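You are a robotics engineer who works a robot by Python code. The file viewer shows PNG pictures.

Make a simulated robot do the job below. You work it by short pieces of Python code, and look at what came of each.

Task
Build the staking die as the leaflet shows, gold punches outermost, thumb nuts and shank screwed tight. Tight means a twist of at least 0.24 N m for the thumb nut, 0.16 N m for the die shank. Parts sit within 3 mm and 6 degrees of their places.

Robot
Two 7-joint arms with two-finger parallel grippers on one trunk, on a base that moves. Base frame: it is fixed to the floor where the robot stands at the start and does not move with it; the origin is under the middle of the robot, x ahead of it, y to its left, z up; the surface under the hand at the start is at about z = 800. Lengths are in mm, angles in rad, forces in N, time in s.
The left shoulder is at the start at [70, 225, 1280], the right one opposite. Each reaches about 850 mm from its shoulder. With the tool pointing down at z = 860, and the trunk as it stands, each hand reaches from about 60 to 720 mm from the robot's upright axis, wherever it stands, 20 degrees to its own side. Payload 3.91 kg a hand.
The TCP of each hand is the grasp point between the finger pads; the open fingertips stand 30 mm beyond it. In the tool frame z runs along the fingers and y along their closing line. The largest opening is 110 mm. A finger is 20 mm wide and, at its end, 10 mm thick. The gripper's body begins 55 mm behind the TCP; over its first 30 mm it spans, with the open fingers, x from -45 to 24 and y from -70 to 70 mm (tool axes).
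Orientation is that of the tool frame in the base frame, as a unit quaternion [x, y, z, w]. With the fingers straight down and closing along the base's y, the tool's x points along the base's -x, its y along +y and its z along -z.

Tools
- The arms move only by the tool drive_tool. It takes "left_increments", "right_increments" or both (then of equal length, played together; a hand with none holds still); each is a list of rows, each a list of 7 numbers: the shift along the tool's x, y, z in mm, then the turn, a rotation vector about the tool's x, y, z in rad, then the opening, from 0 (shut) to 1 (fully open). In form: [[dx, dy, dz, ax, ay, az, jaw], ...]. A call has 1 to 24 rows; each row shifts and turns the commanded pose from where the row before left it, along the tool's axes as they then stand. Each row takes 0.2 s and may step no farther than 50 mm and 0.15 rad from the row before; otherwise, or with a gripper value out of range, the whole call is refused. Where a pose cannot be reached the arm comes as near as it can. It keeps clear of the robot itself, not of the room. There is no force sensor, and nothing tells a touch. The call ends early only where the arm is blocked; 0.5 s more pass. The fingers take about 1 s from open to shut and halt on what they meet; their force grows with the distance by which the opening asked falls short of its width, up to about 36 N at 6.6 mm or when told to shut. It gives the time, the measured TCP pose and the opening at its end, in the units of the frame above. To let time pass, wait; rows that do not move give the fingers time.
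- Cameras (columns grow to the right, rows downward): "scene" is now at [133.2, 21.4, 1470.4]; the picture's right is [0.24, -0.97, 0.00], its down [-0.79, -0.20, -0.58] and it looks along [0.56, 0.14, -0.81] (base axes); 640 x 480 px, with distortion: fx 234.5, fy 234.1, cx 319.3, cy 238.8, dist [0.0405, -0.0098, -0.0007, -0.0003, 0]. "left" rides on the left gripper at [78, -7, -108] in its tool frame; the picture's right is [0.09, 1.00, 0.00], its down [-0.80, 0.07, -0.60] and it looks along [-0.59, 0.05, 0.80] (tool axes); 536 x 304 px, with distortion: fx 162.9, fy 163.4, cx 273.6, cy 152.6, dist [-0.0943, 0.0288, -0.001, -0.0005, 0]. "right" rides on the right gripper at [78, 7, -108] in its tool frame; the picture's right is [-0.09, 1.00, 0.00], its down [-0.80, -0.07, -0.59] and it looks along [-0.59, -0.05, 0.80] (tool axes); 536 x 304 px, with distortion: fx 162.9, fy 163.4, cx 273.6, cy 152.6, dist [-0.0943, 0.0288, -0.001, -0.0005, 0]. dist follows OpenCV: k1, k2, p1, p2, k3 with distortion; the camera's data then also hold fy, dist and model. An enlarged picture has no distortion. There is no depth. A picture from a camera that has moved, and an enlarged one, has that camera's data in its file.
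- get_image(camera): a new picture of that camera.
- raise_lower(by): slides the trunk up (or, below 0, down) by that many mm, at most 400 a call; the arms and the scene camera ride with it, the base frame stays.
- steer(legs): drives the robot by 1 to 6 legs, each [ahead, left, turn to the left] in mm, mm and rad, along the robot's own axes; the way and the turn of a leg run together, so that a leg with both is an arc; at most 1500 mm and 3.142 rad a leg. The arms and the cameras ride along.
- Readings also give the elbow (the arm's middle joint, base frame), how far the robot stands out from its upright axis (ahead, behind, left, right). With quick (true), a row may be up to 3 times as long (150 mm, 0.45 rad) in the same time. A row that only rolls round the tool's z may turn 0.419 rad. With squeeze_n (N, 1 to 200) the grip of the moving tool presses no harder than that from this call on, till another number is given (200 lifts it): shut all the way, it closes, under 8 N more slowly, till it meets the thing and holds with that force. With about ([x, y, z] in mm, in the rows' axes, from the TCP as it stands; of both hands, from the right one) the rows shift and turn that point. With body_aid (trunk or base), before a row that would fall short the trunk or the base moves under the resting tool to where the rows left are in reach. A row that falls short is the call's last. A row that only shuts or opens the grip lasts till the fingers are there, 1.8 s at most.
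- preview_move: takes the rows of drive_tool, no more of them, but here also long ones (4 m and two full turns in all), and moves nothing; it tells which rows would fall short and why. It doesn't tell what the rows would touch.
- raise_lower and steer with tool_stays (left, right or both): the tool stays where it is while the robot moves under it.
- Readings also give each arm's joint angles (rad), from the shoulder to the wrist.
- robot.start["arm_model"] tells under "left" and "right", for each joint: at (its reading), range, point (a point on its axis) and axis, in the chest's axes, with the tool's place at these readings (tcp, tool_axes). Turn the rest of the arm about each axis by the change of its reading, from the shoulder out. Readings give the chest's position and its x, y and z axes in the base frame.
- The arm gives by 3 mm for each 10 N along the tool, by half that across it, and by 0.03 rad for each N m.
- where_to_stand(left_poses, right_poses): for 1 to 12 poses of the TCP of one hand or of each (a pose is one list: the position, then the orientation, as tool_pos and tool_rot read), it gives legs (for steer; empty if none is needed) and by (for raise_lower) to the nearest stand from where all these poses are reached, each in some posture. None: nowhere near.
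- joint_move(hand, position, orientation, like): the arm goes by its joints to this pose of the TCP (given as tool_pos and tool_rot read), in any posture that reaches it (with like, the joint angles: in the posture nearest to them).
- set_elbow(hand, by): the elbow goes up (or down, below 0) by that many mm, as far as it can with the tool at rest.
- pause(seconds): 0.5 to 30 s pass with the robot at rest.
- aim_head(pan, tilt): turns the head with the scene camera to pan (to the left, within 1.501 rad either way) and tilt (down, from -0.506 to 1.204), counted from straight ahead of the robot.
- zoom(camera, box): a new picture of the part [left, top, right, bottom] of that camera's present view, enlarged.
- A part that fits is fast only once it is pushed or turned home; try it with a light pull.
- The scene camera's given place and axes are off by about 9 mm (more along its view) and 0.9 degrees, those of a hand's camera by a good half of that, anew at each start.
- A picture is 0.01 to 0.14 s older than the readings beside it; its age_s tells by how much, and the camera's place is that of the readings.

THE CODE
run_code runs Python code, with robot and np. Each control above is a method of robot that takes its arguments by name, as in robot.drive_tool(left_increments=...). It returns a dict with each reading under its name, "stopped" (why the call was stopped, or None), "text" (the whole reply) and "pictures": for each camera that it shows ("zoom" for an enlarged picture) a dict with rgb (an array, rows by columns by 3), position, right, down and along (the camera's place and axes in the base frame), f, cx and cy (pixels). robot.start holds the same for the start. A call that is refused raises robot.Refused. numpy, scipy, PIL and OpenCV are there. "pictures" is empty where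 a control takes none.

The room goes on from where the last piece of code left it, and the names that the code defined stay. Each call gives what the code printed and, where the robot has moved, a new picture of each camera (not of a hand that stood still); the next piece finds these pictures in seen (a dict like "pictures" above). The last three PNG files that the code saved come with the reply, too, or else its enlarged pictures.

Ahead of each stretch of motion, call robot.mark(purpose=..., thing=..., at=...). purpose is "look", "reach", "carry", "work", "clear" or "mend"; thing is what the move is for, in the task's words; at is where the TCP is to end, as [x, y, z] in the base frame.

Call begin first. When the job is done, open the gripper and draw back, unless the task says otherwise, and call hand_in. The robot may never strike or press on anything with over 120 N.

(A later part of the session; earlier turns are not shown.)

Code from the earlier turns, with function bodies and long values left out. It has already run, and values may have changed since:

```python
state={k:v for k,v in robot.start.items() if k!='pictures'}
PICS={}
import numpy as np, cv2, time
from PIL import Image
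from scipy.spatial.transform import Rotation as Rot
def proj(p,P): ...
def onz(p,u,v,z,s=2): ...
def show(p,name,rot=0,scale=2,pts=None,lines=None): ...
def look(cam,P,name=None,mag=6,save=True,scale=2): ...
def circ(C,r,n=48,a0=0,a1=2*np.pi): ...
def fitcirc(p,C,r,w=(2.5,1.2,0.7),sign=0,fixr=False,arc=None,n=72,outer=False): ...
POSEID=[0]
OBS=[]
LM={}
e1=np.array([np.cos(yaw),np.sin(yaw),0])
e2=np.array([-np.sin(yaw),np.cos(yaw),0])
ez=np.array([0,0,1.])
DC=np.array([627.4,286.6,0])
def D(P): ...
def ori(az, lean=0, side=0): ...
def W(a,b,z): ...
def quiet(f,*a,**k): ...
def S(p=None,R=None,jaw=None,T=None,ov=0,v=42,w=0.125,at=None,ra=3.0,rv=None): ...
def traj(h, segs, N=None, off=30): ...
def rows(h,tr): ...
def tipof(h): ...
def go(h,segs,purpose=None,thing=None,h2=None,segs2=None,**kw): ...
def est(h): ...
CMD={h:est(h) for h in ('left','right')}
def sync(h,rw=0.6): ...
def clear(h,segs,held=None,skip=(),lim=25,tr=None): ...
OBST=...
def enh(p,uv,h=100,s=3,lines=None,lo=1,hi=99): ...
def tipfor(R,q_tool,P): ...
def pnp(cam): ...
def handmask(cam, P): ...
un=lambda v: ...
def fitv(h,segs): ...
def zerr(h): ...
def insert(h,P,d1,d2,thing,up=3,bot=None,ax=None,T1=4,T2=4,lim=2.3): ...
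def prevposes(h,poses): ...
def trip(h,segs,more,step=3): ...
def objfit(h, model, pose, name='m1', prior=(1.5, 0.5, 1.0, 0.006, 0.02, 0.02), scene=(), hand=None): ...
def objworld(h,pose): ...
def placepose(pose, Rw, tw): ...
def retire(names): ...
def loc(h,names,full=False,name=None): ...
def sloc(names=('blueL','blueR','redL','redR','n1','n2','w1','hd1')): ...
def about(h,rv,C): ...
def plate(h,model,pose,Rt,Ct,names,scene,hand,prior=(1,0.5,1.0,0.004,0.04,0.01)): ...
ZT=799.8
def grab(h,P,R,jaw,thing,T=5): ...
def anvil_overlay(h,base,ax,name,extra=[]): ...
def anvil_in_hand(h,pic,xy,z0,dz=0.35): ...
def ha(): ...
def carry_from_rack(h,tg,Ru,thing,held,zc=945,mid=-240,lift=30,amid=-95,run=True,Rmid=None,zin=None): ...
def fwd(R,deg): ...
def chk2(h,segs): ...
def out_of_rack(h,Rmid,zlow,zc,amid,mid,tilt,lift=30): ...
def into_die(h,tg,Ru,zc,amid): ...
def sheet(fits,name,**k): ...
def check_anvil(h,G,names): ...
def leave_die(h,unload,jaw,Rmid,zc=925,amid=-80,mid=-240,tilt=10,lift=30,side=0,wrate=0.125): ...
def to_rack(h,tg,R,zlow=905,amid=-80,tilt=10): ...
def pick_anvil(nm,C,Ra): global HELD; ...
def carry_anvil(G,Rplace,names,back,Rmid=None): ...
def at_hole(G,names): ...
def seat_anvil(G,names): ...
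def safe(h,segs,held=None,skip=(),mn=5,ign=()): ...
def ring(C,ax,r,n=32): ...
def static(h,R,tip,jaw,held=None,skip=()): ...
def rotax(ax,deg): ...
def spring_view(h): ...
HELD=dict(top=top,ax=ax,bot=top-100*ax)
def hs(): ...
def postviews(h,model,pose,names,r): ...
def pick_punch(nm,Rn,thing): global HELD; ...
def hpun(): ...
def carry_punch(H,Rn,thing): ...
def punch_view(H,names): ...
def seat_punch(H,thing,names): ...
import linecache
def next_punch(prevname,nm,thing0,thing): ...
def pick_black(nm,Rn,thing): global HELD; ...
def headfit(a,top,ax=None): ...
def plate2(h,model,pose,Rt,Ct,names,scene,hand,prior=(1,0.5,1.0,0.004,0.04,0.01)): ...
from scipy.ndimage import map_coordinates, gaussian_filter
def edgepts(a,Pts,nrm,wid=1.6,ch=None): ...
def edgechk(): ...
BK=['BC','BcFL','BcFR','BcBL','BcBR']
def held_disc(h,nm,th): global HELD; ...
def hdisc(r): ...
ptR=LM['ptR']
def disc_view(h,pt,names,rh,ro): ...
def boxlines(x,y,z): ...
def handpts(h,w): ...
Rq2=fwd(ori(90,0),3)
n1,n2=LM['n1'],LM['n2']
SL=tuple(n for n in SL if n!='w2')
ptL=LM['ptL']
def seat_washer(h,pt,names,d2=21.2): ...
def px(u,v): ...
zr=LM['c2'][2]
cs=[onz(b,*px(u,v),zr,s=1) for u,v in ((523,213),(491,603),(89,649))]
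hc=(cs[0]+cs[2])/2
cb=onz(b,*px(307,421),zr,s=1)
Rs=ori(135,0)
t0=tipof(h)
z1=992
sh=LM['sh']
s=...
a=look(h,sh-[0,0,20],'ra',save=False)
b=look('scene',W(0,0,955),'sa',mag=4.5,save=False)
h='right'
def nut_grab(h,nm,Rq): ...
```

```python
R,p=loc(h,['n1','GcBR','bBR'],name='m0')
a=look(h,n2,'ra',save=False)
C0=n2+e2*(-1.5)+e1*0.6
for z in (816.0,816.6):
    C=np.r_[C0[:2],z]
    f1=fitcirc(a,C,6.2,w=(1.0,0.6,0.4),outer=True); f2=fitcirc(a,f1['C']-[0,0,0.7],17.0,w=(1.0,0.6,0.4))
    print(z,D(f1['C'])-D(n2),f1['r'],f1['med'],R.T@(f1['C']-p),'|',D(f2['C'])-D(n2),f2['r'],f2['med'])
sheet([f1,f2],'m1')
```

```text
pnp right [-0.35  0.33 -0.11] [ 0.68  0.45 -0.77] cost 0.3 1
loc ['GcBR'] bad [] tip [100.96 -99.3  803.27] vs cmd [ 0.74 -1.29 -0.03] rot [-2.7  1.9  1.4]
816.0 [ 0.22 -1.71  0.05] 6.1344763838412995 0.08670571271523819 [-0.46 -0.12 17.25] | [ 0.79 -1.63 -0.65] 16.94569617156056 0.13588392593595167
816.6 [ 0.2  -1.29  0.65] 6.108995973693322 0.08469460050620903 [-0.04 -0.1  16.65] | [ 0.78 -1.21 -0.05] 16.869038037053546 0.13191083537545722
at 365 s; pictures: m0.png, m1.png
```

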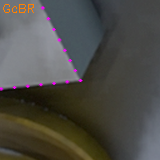

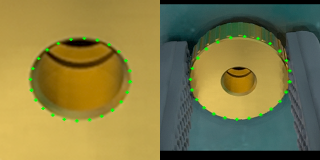

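```python
def held_nut(h,nm,top):
    global HELD
    R,p=est(h); ax=R.T@ez; ax[1]=0; ax=un(ax); top=np.array(top,float); print(top,ax)
    HELD=dict(top=top,ax=ax,bot=top-16*ax,th=16); retire([nm]); sync(h,0.6)
held_nut(h,'n2',[-0.35,0,17.1])
def nut_carry(h,pt,az):
    Rt=ori(az,0); Ru=Rot.from_rotvec(np.cross(Rt@HELD['ax'],ez)).as_matrix()@Rt
    tg=tipfor(Ru,HELD['bot'],pt+[0,0,6]); t0=tipof(h); d0=D(t0); dg=D(tg); zc=tg[2]+10
    n=max(9,int(abs(dg[1]-d0[1])/20)+4)
    s=[S(p=np.r_[t0[:2],zc],T=12,ra=3),S(p=W(75,d0[1],zc),at=7,T=5),S(p=np.r_[tg[:2],zc],at=10,T=n),S(R=Ru,at=11,T=n,ra=1.5),S(p=tg,at=10+n-2,T=4)]
    print(chk2(h,s)); go(h,safe(h,s,hdisc(17.5),skip=('table',),mn=5),'carry','thumb nut')
nut_carry(h,ptR,134)
print(state["right joints allow a turn about the tool's z of"])
disc_view(h,ptR,BK+['n1','bFR','bBR','c1','hp1'],6.15,16.4)
```

```text
[-0.35  0.   17.1 ] [-0.  0. -1.]
(np.float64(0.25), 19, np.float64(0.07), array([ 2.1 ,  0.53, -2.27,  1.76, -1.08,  0.37, -2.75]))
(21, np.float64(22.3), np.float64(0.102)) [(10.4, 'body', 'wall', 1), (12.0, 'body', 'blue', 2), (12.3, 'body', 'red', 1), (13.7, 'held', 'postR', 21), (14.6, 'finger', 'postR', 21), (21.0, 'held', 'wR', 21)]
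#114 t=369.7 right tip [  -3.6 -127.7  986.5] err [-2.2 -0.1  0.9] rot [-3.  1.  4.] w 32.9 q [ 2.01  0.6  -2.13  1.76 -1.22  0.29 -2.8 ]
[5.76, -0.349]
pnp right [-0.97 -0.16 -1.8 ] [-0.04 -1.03 -0.59] cost 13.1 6
loc ['BC', 'BcFR', 'bFR', 'c1', 'hp1', 'n1'] bad ['BcBR', 'bBR'] tip [  -2.77 -127.59  986.09] vs cmd [-1.43 -0.09  0.53] rot [-1.9  0.8  2.6]
slip [-0.14 -0.03  0.  ] 6.14 0.034
bottom vs stud [-1.43 -0.09  6.53] [   1.07    1.72 1000.  ]
at 370 s; pictures: scene, right, m0.png, f.png
```

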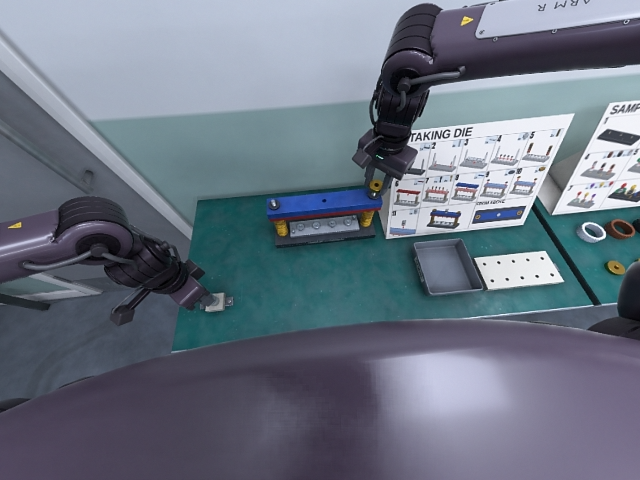

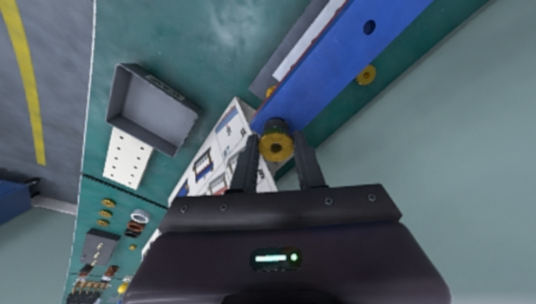

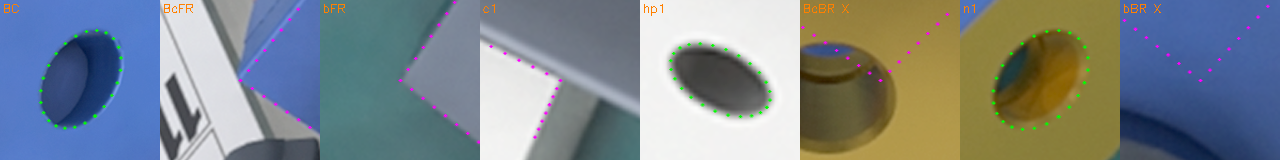

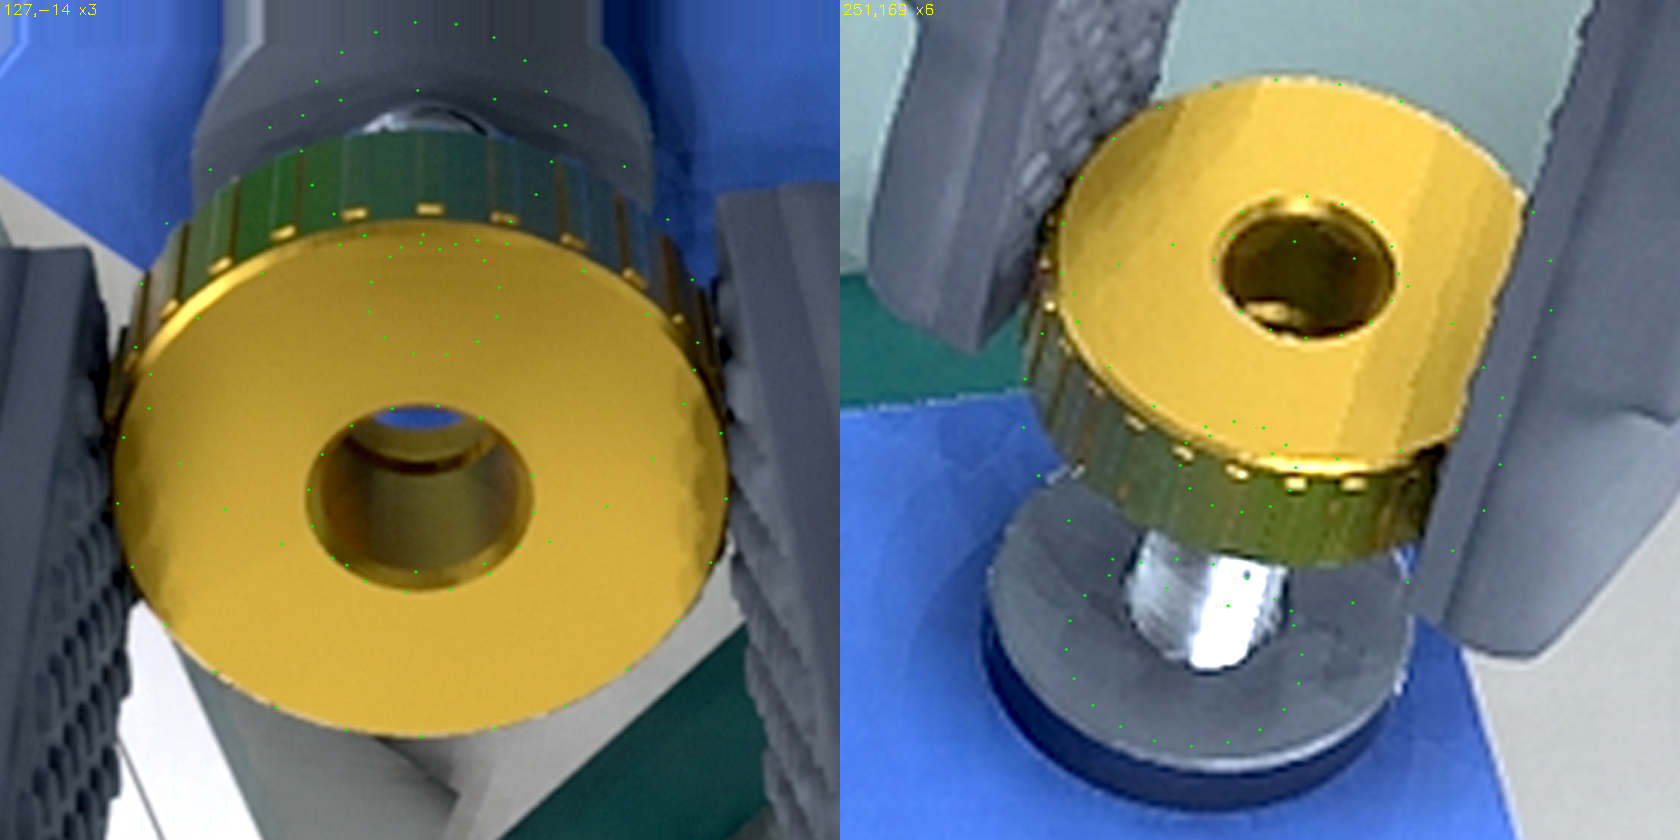

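```python
OBS[:]=[o for o in OBS if not(o['n'] in ('c1',) and o['p']['view']==('right',POSEID[0]))]; quiet(pnp,h)
NK=['BC','BcFR','bFR','hp1','hp2','ha1','n1']
insert(h,ptR,5,None,'thumb nut',up=2,T1=4,lim=99)
def nutstate(h,pt,names,img=True):
    R,p=loc(h,names); top=R@HELD['top']+p; ax=R@HELD['ax']
    a=look(h,top,'ra',save=False); f=fitcirc(a,top,6.15,w=(1.2,0.7,0.5),outer=True)
    print('bottom vs stud',(D(R@HELD['bot']+p)-D(pt)).round(2),'slip(tool)',(R.T@(f['C']-top)).round(2),round(f['r'],2),'lean',D(DC+ax*1000)[:2].round(1))
    if img:
        quiet(sloc,SL+('BC','BcBL','BcBR')); b=look('scene',top-[0,0,8],'sa',save=False); L=[ring(top,ax,6.15,16),ring(top,ax,16.4,24),circ(pt,4,12),circ(np.r_[pt[:2],961.6],14.5,24)]
        Image.fromarray(np.hstack([enh(a,proj(a,top-ax*4),140,3,L),enh(b,proj(b,top-[0,0,10]),70,6,L)])).save('f.png')
nutstate(h,ptR,NK)
```

```text
#115 t=371.4 right tip [  -2.4 -128.4  975.8] err [-1.1 -0.9  1.2] rot [-1.  1.  1.] w 32.9 q [ 1.99  0.59 -2.15  1.75 -1.18  0.28 -2.8 ]
zerr 1.19
pnp right [-1.18  1.29 -0.41] [-0.13  1.13  0.06] cost 2.9 6
loc ['BC', 'bFR', 'hp1', 'hp2', 'ha1', 'n1'] bad ['BcFR'] tip [  -1.47 -127.92  975.23] vs cmd [-0.12 -0.42  0.67] rot [-2.   3.6  0.7]
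bottom vs stud [-0.13 -0.42 -4.33] slip(tool) [ 0.09 -0.12  0.  ] 6.13 lean [3.8 1.4]
at 371 s; pictures: scene, right, f.png
```

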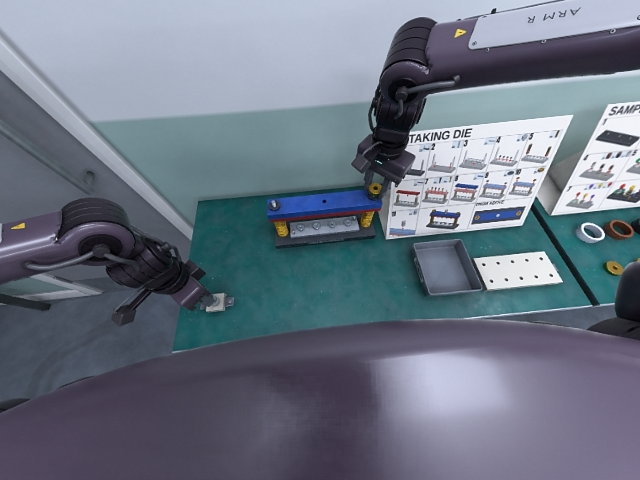

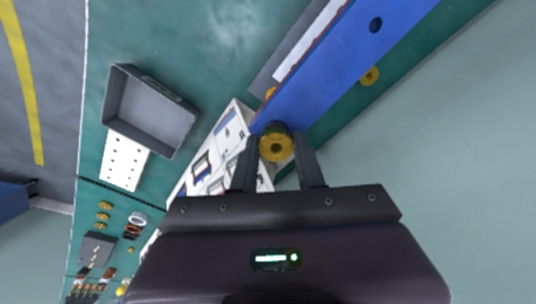

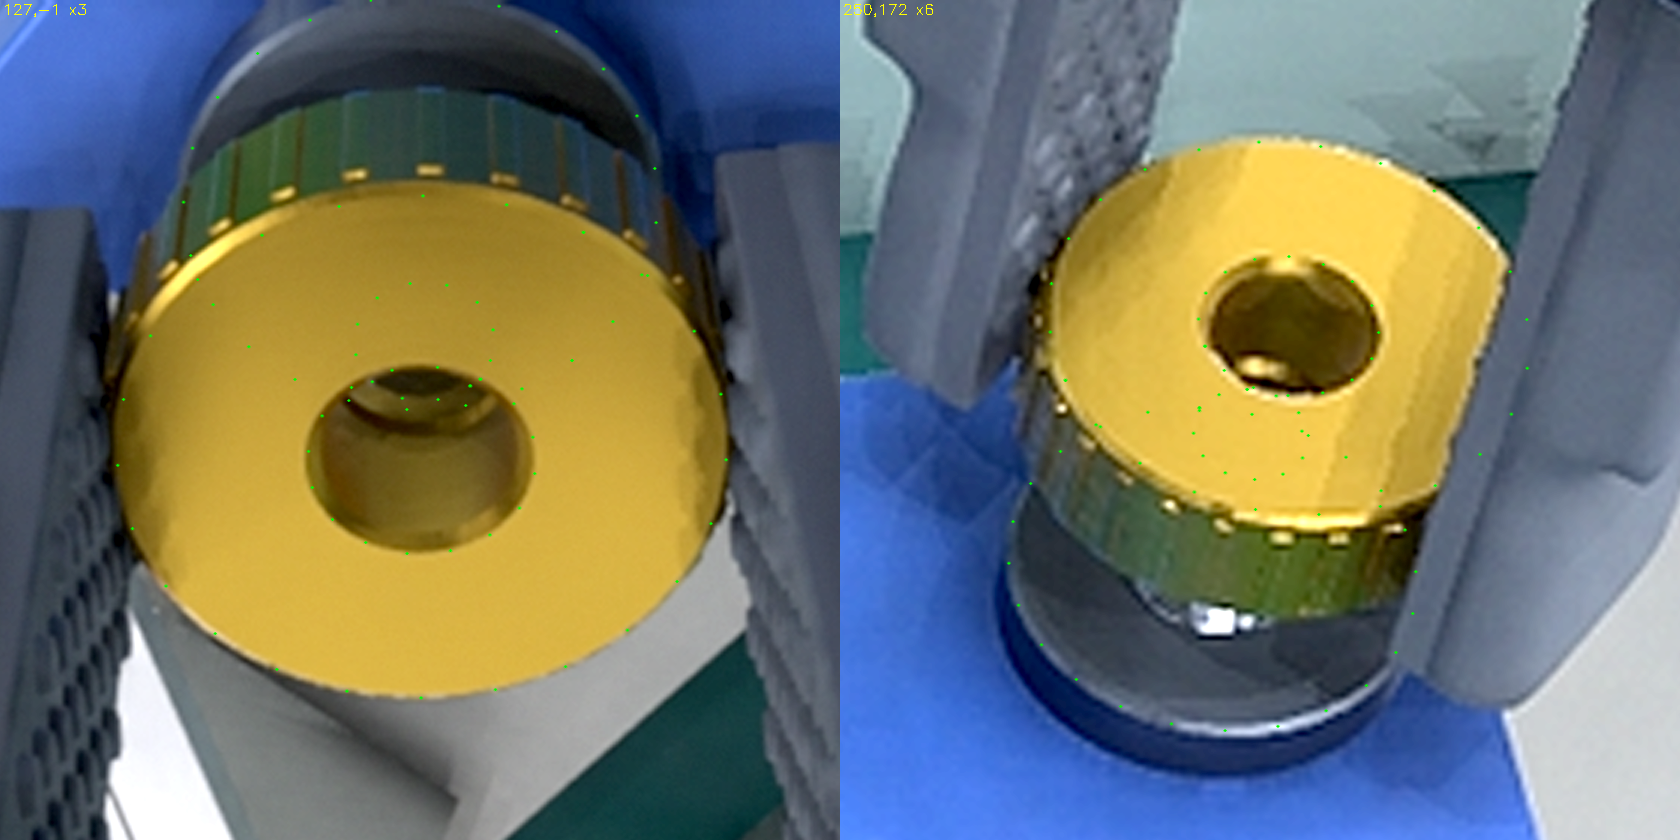

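```python
go(h,[S(p=tipof(h)-[0,0,4.0],T=2,ra=1)],'carry','thumb nut'); print('zerr',zerr(h))
nutstate(h,ptR,NK)
```

```text
#116 t=372.0 right tip [  -2.2 -126.8  970.6] err [-0.7  0.8  0. ] rot [-4.  6.  1.] w 32.9 q [ 1.98  0.59 -2.15  1.75 -1.18  0.28 -2.8 ]
zerr -0.12140293567460958
pnp right [0.08 0.62 0.56] [-0.6  -0.51 -0.9 ] cost 1.2 6
loc ['BC', 'bFR', 'hp1', 'hp2', 'ha1', 'n1'] bad [] tip [  -1.78 -127.42  970.9 ] vs cmd [-0.43  0.08  0.34] rot [-5.   6.2  1.2]
bottom vs stud [-0.45  0.07 -8.66] slip(tool) [ 0.37 -0.08  0.  ] 6.14 lean [6.9 4. ]
at 372 s; pictures: scene, right, f.png
```

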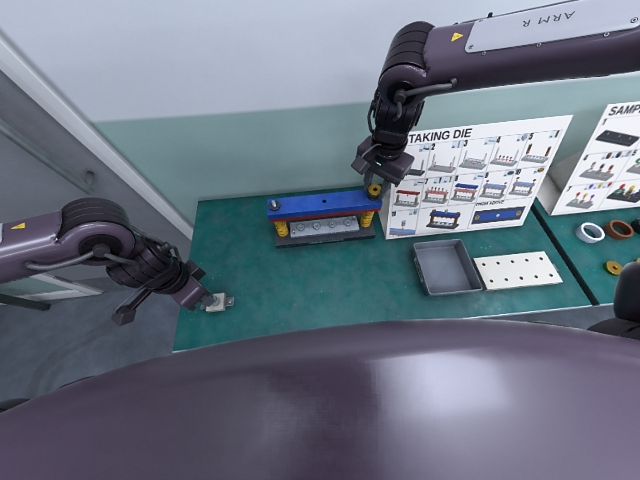

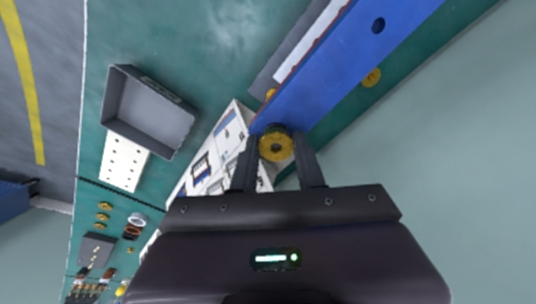

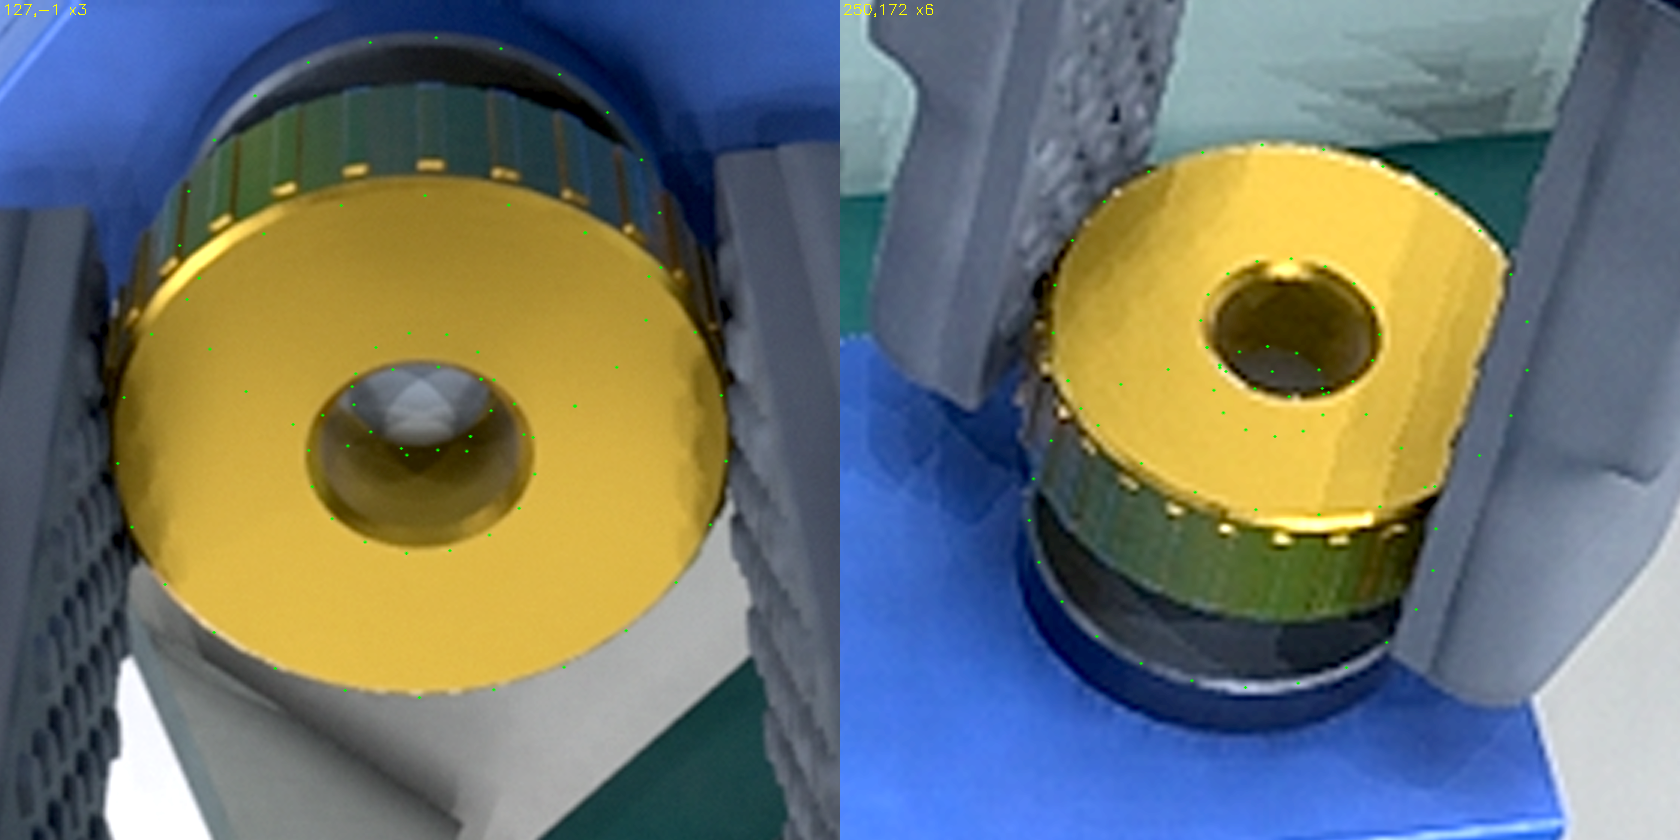

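```python
go(h,[S(p=tipof(h)-[0,0,4.0],T=2,ra=1)],'carry','thumb nut'); print('zerr',zerr(h))
nutstate(h,ptR,NK)
```

```text
#117 t=372.6 right tip [  -2.3 -126.9  970.6] err [-0.8  0.7  4. ] rot [-4.  4.  4.] w 32.9 q [ 1.98  0.58 -2.15  1.74 -1.18  0.28 -2.8 ]
zerr 3.907480312419125
pnp right [0.15 0.72 0.47] [-0.74 -0.38 -1.07] cost 1.2 6
loc ['BC', 'bFR', 'hp1', 'hp2', 'ha1', 'n1'] bad [] tip [  -1.74 -127.4   970.87] vs cmd [-0.4   0.1   4.31] rot [-4.7  5.   0.9]
bottom vs stud [-0.41  0.09 -8.69] slip(tool) [ 0.37 -0.08  0.  ] 6.15 lean [5.6 3.9]
at 373 s; pictures: scene, f.png
```

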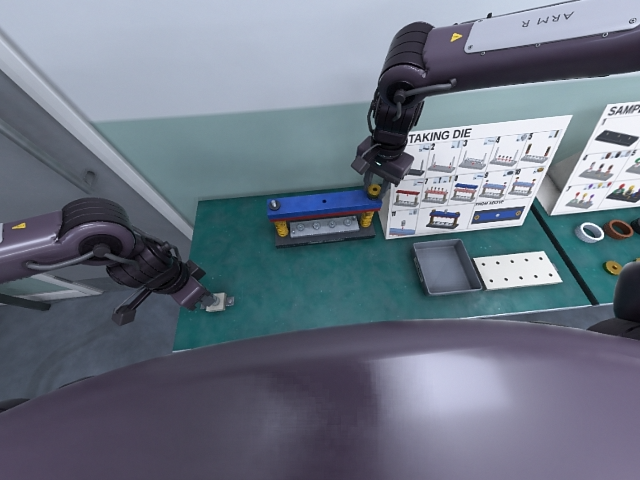

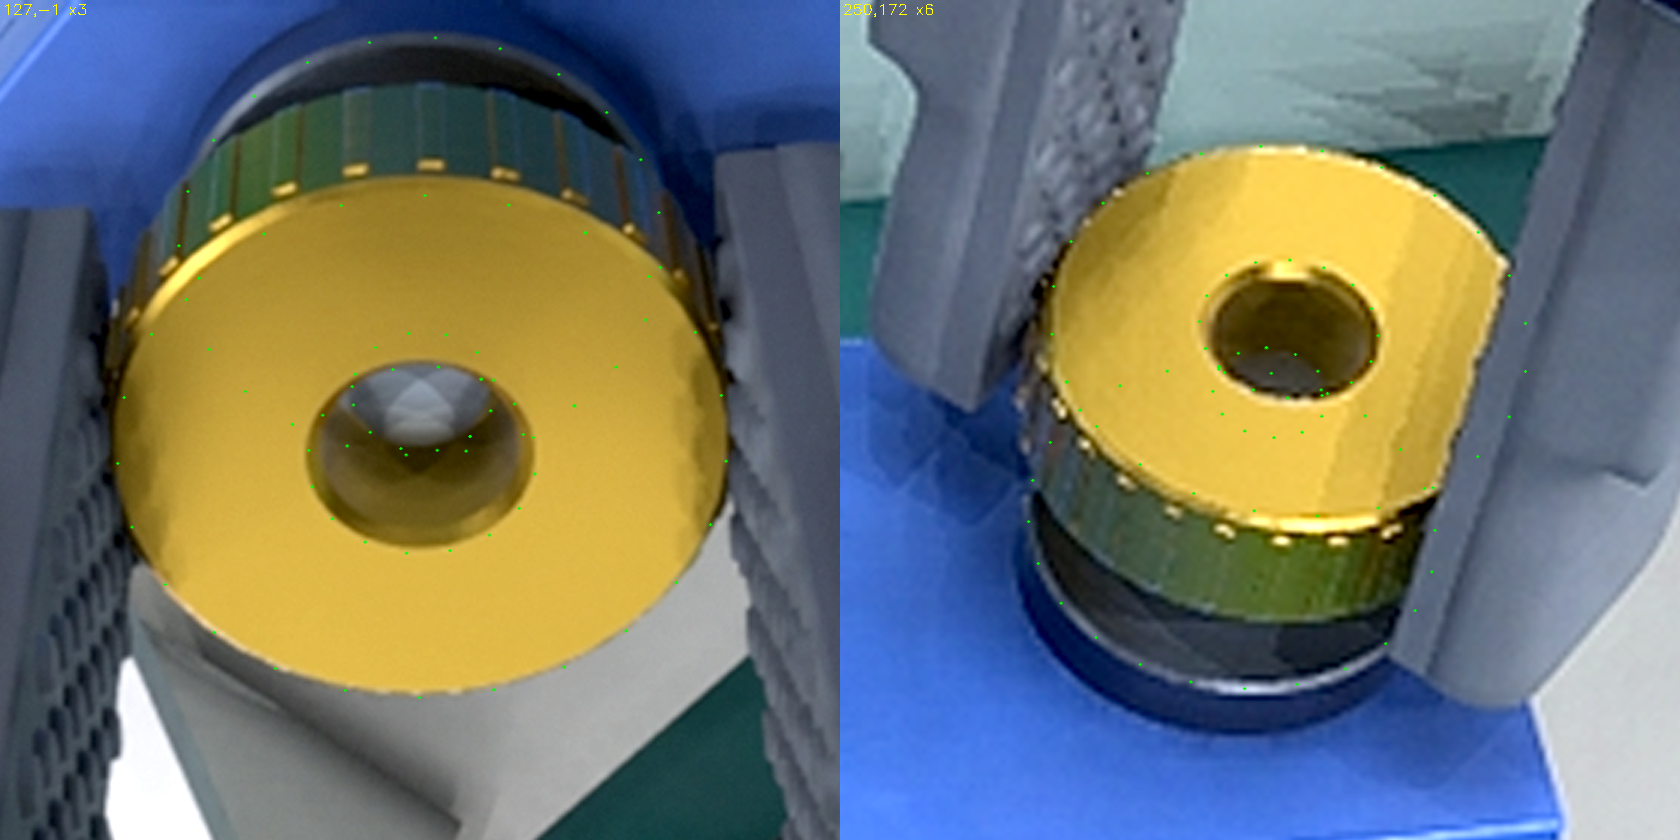

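```python
import re
for nm in ('def go(','def rows(','def traj(','def upd(','def sync(','def zerr(','def est('):
    last=None
    for k in sorted([k for k in linecache.cache if k.startswith('code')],key=lambda s:int(s[4:])):
        t=''.join(linecache.cache[k][2])
        if nm in t and 'import re' not in t: last=(k,t)
    if last:
        t=last[1]; i=t.rfind(nm); m=re.search(r'\n(?=\S)',t[i+5:]); print('##',last[0]); print(t[i:i+5+m.start()] if m else t[i:])
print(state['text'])
```

```text
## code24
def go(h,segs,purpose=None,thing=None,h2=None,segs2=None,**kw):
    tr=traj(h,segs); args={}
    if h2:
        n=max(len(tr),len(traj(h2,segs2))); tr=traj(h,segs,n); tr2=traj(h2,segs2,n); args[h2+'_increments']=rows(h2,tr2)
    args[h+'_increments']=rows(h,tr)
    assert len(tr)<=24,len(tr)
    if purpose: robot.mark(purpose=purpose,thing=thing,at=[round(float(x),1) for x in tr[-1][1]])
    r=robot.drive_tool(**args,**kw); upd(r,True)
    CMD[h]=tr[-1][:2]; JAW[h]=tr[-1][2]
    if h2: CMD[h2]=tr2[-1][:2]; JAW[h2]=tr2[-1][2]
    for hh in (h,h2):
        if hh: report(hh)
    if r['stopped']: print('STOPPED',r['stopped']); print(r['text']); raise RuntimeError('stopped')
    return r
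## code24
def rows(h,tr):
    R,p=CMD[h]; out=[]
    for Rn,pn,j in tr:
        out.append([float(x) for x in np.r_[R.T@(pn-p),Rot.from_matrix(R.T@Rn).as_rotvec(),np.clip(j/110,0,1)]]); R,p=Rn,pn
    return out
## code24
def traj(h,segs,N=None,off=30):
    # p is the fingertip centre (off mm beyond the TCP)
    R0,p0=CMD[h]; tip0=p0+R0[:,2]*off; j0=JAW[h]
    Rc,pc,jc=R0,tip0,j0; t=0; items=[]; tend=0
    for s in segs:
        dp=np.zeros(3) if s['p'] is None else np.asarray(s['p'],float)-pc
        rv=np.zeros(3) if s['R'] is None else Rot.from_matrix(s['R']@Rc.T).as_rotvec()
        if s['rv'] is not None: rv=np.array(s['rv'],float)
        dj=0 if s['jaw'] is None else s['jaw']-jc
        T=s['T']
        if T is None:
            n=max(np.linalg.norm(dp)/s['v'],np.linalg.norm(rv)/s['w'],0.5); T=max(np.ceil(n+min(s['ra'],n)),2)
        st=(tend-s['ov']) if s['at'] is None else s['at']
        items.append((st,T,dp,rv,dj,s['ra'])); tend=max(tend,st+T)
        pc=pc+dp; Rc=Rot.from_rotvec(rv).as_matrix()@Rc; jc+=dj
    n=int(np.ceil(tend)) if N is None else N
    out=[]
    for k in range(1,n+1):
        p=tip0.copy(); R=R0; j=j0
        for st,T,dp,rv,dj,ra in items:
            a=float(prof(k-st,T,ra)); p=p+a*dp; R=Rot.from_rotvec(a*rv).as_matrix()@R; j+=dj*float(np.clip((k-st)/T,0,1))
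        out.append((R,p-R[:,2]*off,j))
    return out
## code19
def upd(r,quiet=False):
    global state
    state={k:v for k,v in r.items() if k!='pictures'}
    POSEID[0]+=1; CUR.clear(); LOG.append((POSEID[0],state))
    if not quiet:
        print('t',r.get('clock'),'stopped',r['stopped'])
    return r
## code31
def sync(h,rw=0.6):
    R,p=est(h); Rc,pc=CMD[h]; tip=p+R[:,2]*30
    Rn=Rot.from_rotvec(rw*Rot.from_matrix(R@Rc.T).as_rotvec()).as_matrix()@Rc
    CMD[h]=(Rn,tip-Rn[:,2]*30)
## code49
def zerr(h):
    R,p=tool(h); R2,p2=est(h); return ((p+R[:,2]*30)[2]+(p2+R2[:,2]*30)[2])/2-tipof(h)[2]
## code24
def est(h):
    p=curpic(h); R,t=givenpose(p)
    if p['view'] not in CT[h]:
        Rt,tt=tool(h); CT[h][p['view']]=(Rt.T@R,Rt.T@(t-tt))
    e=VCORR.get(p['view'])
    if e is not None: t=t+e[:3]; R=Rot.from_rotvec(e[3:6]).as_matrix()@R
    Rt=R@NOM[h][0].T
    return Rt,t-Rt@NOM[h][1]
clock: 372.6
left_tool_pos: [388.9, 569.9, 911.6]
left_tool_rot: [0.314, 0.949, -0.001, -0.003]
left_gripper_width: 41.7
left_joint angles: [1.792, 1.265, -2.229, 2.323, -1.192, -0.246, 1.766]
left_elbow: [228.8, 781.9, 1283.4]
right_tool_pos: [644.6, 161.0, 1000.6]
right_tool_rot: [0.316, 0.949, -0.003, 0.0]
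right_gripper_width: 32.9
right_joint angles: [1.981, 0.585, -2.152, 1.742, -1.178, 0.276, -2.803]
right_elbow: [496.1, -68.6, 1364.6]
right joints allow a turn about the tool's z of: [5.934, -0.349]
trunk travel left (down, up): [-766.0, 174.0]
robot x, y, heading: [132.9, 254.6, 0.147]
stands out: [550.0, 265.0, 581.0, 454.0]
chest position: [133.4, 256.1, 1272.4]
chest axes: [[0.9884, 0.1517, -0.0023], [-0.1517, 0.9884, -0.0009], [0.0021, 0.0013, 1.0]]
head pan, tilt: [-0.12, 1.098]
at 373 s; pictures: none, as the robot has not moved
```

```python
def rollseg(h,ang,dz=0,at=None,rate=0.405,ra=1.2):
    R=CMD[h][0]; T=int(np.ceil(abs(ang)/rate+ra))
    return S(p=tipof(h)+R[:,2]*dz,rv=R[:,2]*ang,T=T,ra=ra,at=at)
s=[rollseg(h,5.6,0)]
print(fitv(h,s)); clear(h,s,lim=40,skip=('postR','wR'))
print(robot.preview_move(right_increments=rows(h,traj(h,s)))['text'])
s2=[rollseg(h,5.6,1.0)]
print(np.round(rows(h,traj(h,s2))[3],4))
print(Rot.from_matrix(CMD[h][0]).apply([0,0,1]))
```

```text
(16, np.float64(0.0), np.float64(0.378))
clearance [(10.6, 'finger', 'blue', 16), (23.0, 'body', 'leaf', 3), (29.3, 'finger', 'leaf', 15), (30.8, 'cam', 'leaf', 9), (32.5, 'finger', 'red', 16)]
every row is in reach
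[-0.    0.    0.07  0.   -0.    0.38  0.  ]
[ 0. -0. -1.]
at 373 s; pictures: scene
```

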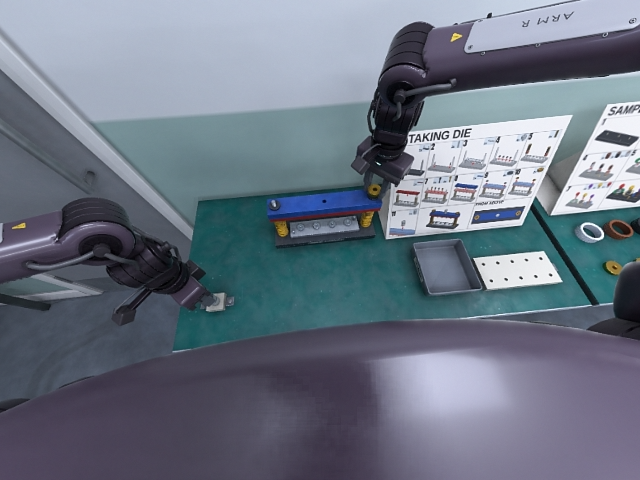

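```python
go(h,s,'work','thumb nut'); print('zerr',zerr(h))
NK2=['BC','BcFR','BcFL','bFR','bFL','hp1','hp2','ha1','n1']
nutstate(h,ptR,NK2)
```

```text
#118 t=376.4 right tip [  -2.6 -128.7  968.7] err [-1.2 -1.2  2.1] rot [-3.  2.  1.] w 33.0 q [ 1.86  0.64 -1.99  1.72 -1.3   0.19  2.75]
zerr 2.894083255032797
pnp right [-0.44  0.09 -0.48] [1.41 1.14 0.61] cost 12.3 6
loc ['BC', 'BcFR', 'bFR', 'bFL', 'hp1', 'hp2'] bad ['n1'] tip [  -1.95 -127.89  969.63] vs cmd [-0.6  -0.39  3.07] rot [-1.2  2.5 -0.5]
bottom vs stud [-0.52 -0.21 -9.93] slip(tool) [ 0.27 -0.03  0.  ] 6.15 lean [3.4 2.2]
at 376 s; pictures: scene, right, f.png
```

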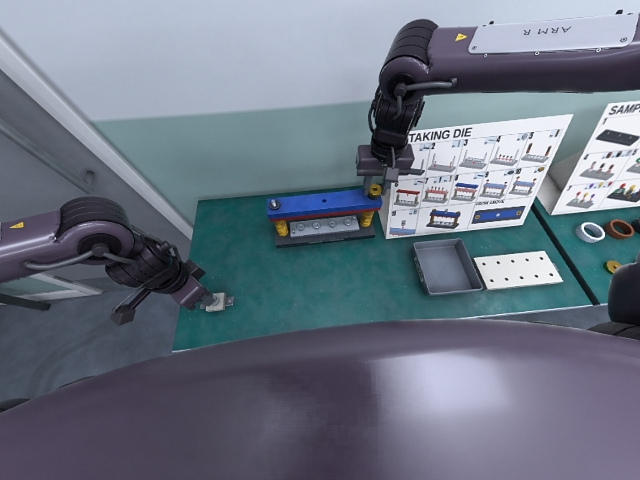

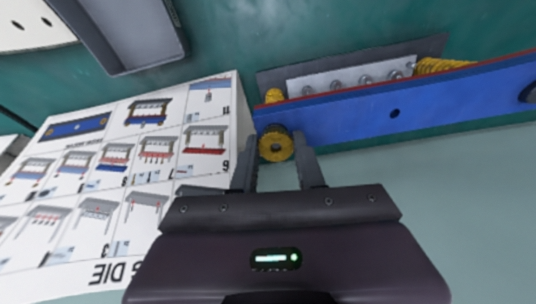

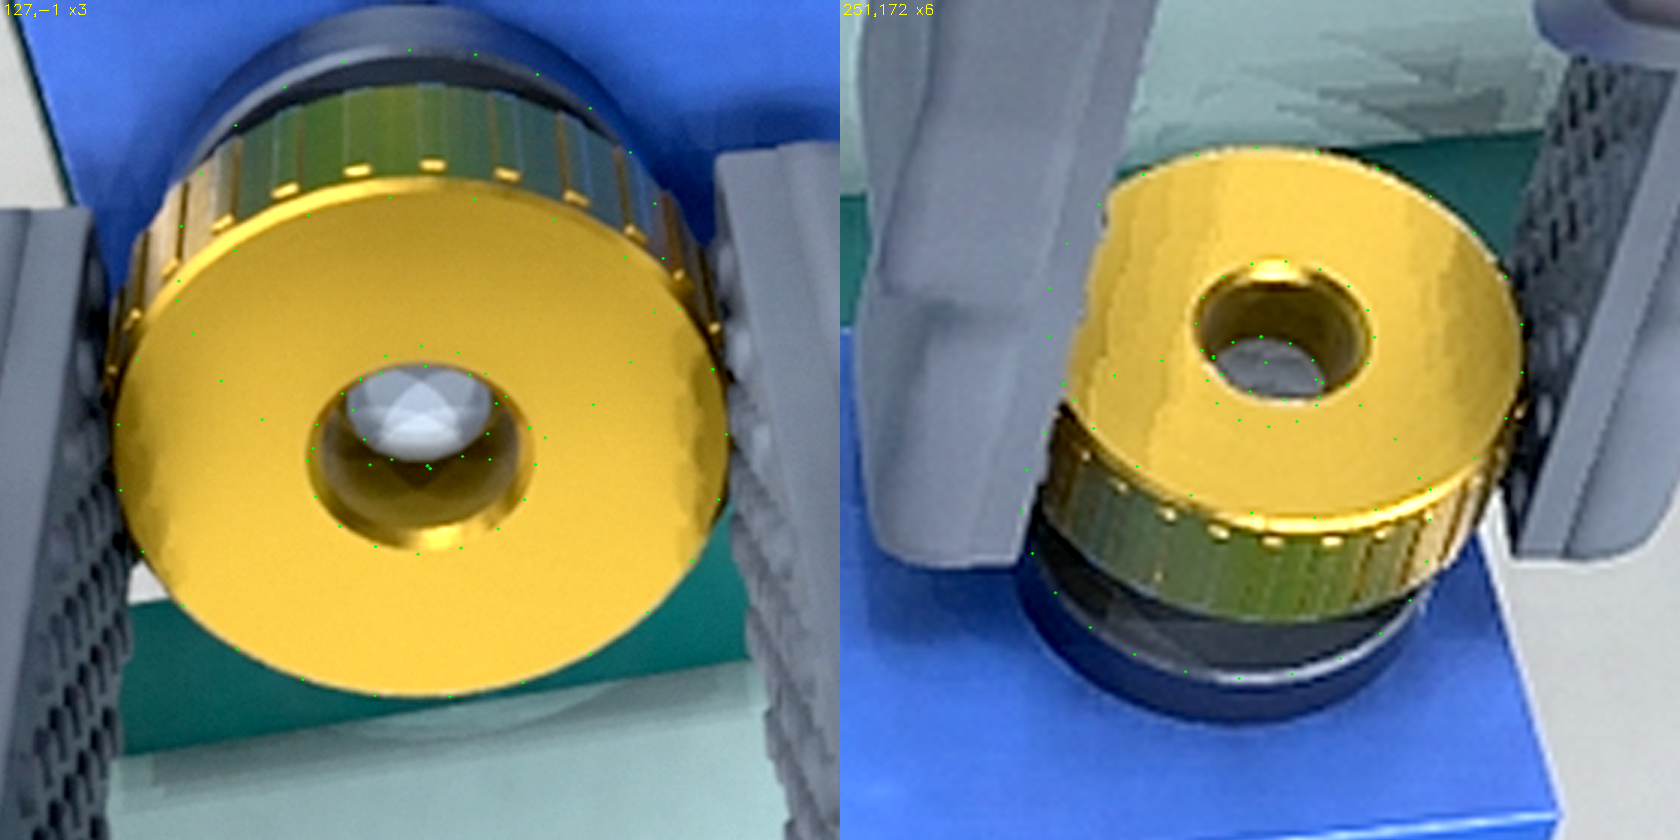

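```python
def knurl(h,top_t):
    R,p=est(h); top=R@top_t+p; a=look(h,top,'ra',save=False)
    im=np.array(a['rgb'] if isinstance(a,dict) else PICS[a]['rgb']).astype(float)[...,0]
    th=np.linspace(-0.75,0.75,301); best=None
    for r_,dz in [(17.2,z) for z in np.arange(0.6,2.6,0.2)]:
        P=np.array([R@(top_t+[r_*np.cos(t),r_*np.sin(t),dz])+p for t in th]); uv=np.array([proj(a,q) for q in P])
        v=map_coordinates(im,[uv[:,1],uv[:,0]],order=1); v=(v-gaussian_filter(v,25))*np.hanning(len(v))
        c=(v*np.exp(-1j*KN*th)).sum()
        if best is None or abs(c)>abs(best[0]): best=(c,v,dz)
    c,v,dz=best; fr=np.arange(20,36,0.1); k=fr[np.argmax([abs((v*np.exp(-1j*f_*th)).sum()) for f_ in fr])]
    return -np.angle(c)/KN,abs(c),k
KN=28
NT=HELD['top']+[0.3,0,0]; print(knurl(h,NT))
def nut_now(h,pt,names):
    R,p=quiet(loc,h,names); Rc=CMD[h][0]
    # nut centre lies on the stud axis: solve its height from the hand picture
    a=look(h,np.r_[pt[:2],ZN[0]],'ra',save=False); C=np.r_[pt[:2],ZN[0]]
    f=fitcirc(a,C,6.15,w=(2.0,1.0,0.5),outer=True); cam=p+R@np.array([78,7 if h=='right' else -7,-108.]); d=f['C']-cam
    t=((pt[:2]-cam[:2])@d[:2])/(d[:2]@d[:2]); Q=cam+d*t; ZN[0]=Q[2]
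    nt=R.T@(Q-p); ph,amp,k=knurl(h,nt)
    lag=-(Rot.from_matrix(R@Rc.T).as_rotvec()@R[:,2])
    print('nut top z %.2f (stud %+.2f) r %.2f | in tool'%(Q[2],Q[2]-pt[2],f['r']),nt.round(2),'| knurl %.3f amp %.0f k %.1f | lag %.1f mrad | tip-cmd'%(ph,amp,k,lag*1000),(D(p+R[:,2]*30)-D(tipof(h))).round(1))
    return Q,ph,lag
ZN=[982.5]; nut_now(h,ptR,NK2)
def wind_back(h,ang,thing,jaw=43,dz=0):
    s=[S(jaw=jaw,T=1),rollseg(h,-ang,dz),S(jaw=0,T=1)]
    return go(h,s,'reach',thing)
wind_back(h,5.6,'thumb nut'); nut_now(h,ptR,NK2)
```

```text
(np.float64(-0.10818460236930752), np.float64(4339.922273219663), np.float64(28.100000000000115))
nut top z 981.46 (stud +5.00) r 6.16 | in tool [-0.76 -0.1  18.19] | knurl -0.109 amp 4187 k 27.8 | lag -0.4 mrad | tip-cmd [-0.6 -0.4  3.1]
#119 t=381.5 right tip [  -1.9 -128.1  967.2] err [-0.5 -0.7  0.6] rot [ 1.  0. -4.] w 33.1 q [ 2.05  0.55 -2.27  1.76 -1.07  0.32 -2.75]
nut top z 981.87 (stud +5.41) r 6.21 | in tool [ 0.19 -0.13 15.09] | knurl 0.110 amp 3967 k 28.1 | lag -5.8 mrad | tip-cmd [ 0.1 -0.6  0.4]
at 382 s; pictures: scene, right, 1543_zoom.png, 1544_zoom.png, 1545_zoom.png
```

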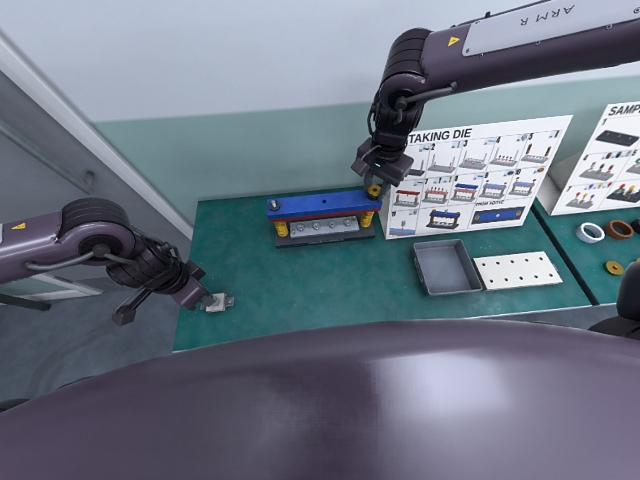

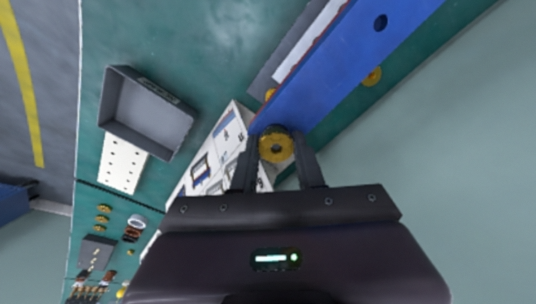

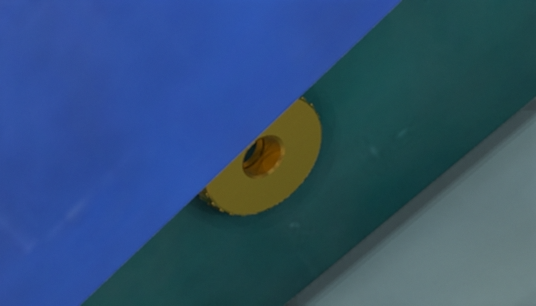

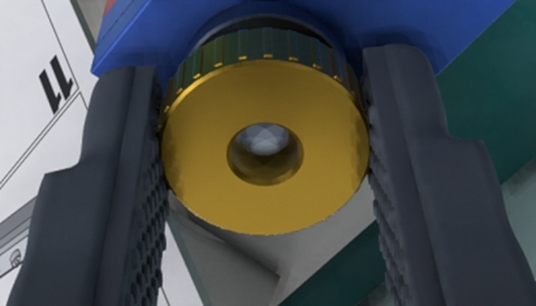

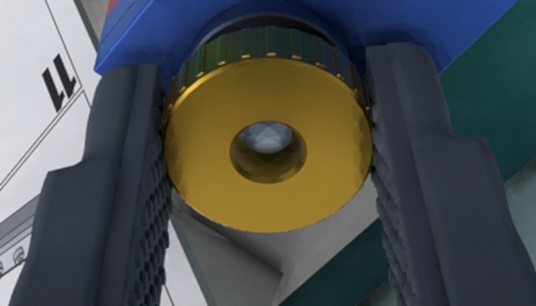

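```python
def stroke(h,ang,thing,pitch=1.5):
    try: return go(h,[rollseg(h,ang,pitch*ang/2/np.pi)],'work',thing)
    except robot.Refused as e:
        print('refused',e); return go(h,[rollseg(h,ang,0)],'work',thing)
def wrapk(x): P_=2*np.pi/KN; return (x+P_/2)%P_-P_/2
_,ph0,_=quiet(nut_now,h,ptR,NK2)
stroke(h,5.6,'thumb nut'); ZN[0]-=1.3
Q,ph,lag=nut_now(h,ptR,NK2); print('slip',wrapk(ph-ph0))
def nutpic(h,pt):
    C=np.r_[pt[:2],ZN[0]]; a=look(h,C,'ra',save=False); quiet(sloc,SL+('BC','BcBL','BcBR')); b=look('scene',C-[0,0,8],'sa',save=False)
    L=[circ(C,6.15,16),circ(C,16.4,24),circ(pt,4,12),circ(np.r_[pt[:2],961.6],14.5,24)]
    Image.fromarray(np.hstack([enh(a,proj(a,C-[0,0,4]),140,2,L),enh(b,proj(b,C-[0,0,10]),70,4,L)])).save('f.png')
nutpic(h,ptR)
```

```text
#120 t=385.8 right tip [  -1.2 -127.1  966.1] err [0.1 0.3 0.9] rot [ 1. -0.  1.] w 32.9 q [ 1.87  0.63 -2.01  1.72 -1.28  0.2   2.75]
nut top z 980.19 (stud +3.72) r 6.19 | in tool [-0.11 -0.15 15.61] | knurl 0.096 amp 4486 k 27.8 | lag 1.5 mrad | tip-cmd [ 0.  -0.4  0.6]
slip -0.015554964501828666
at 386 s; pictures: scene, right, f.png
```

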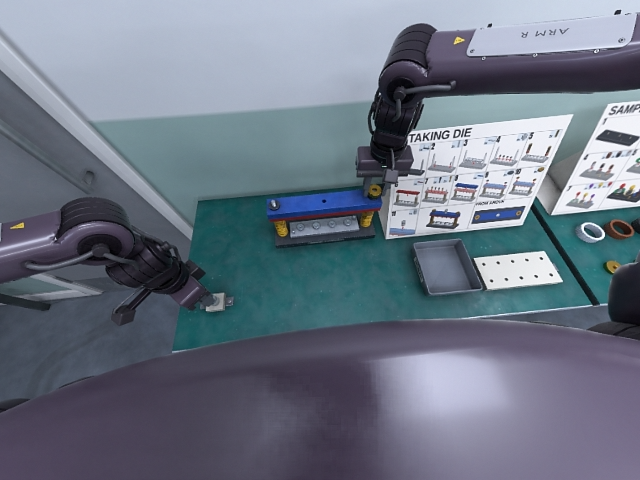

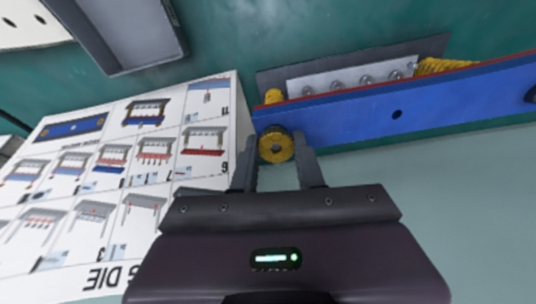

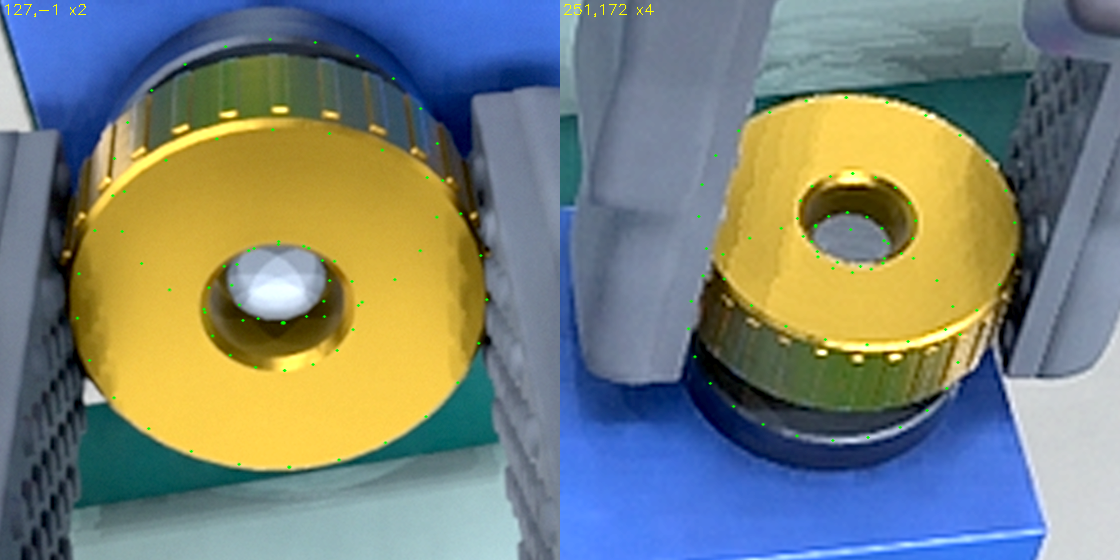

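```python
def cycle(h,pt,ang,names,thing='thumb nut',back=None):
    wind_back(h,back or ang,thing); _,ph0,_=nut_now(h,pt,names)
    stroke(h,ang,thing); ZN[0]-=1.5*ang/6.283
    Q,ph,lag=nut_now(h,pt,names); print('slip',round(wrapk(ph-ph0),3)); nutpic(h,pt)
cycle(h,ptR,5.6,NK2)
```

```text
#121 t=391.7 right tip [  -0.9 -128.5  963.4] err [ 0.5 -1.  -1.8] rot [-0.  3. -1.] w 32.2 q [ 2.05  0.54 -2.27  1.77 -1.06  0.31 -2.75]
nut top z 980.39 (stud +3.92) r 6.20 | in tool [-0.08 -0.09 13.58] | knurl 0.079 amp 3522 k 28.1 | lag -1.6 mrad | tip-cmd [-0.1 -0.4 -1.3]
#122 t=395.3 right tip [  -2.  -126.5  963. ] err [-0.6  1.  -0.9] rot [-1.  4. -5.] w 32.2 q [ 1.87  0.63 -2.01  1.72 -1.28  0.19  2.76]
nut top z 978.75 (stud +2.29) r 6.18 | in tool [-0.38 -0.11 14.19] | knurl 0.087 amp 4532 k 27.7 | lag -3.1 mrad | tip-cmd [-0.3 -0.5 -0.9]
slip 0.008
at 395 s; pictures: scene, f.png
```

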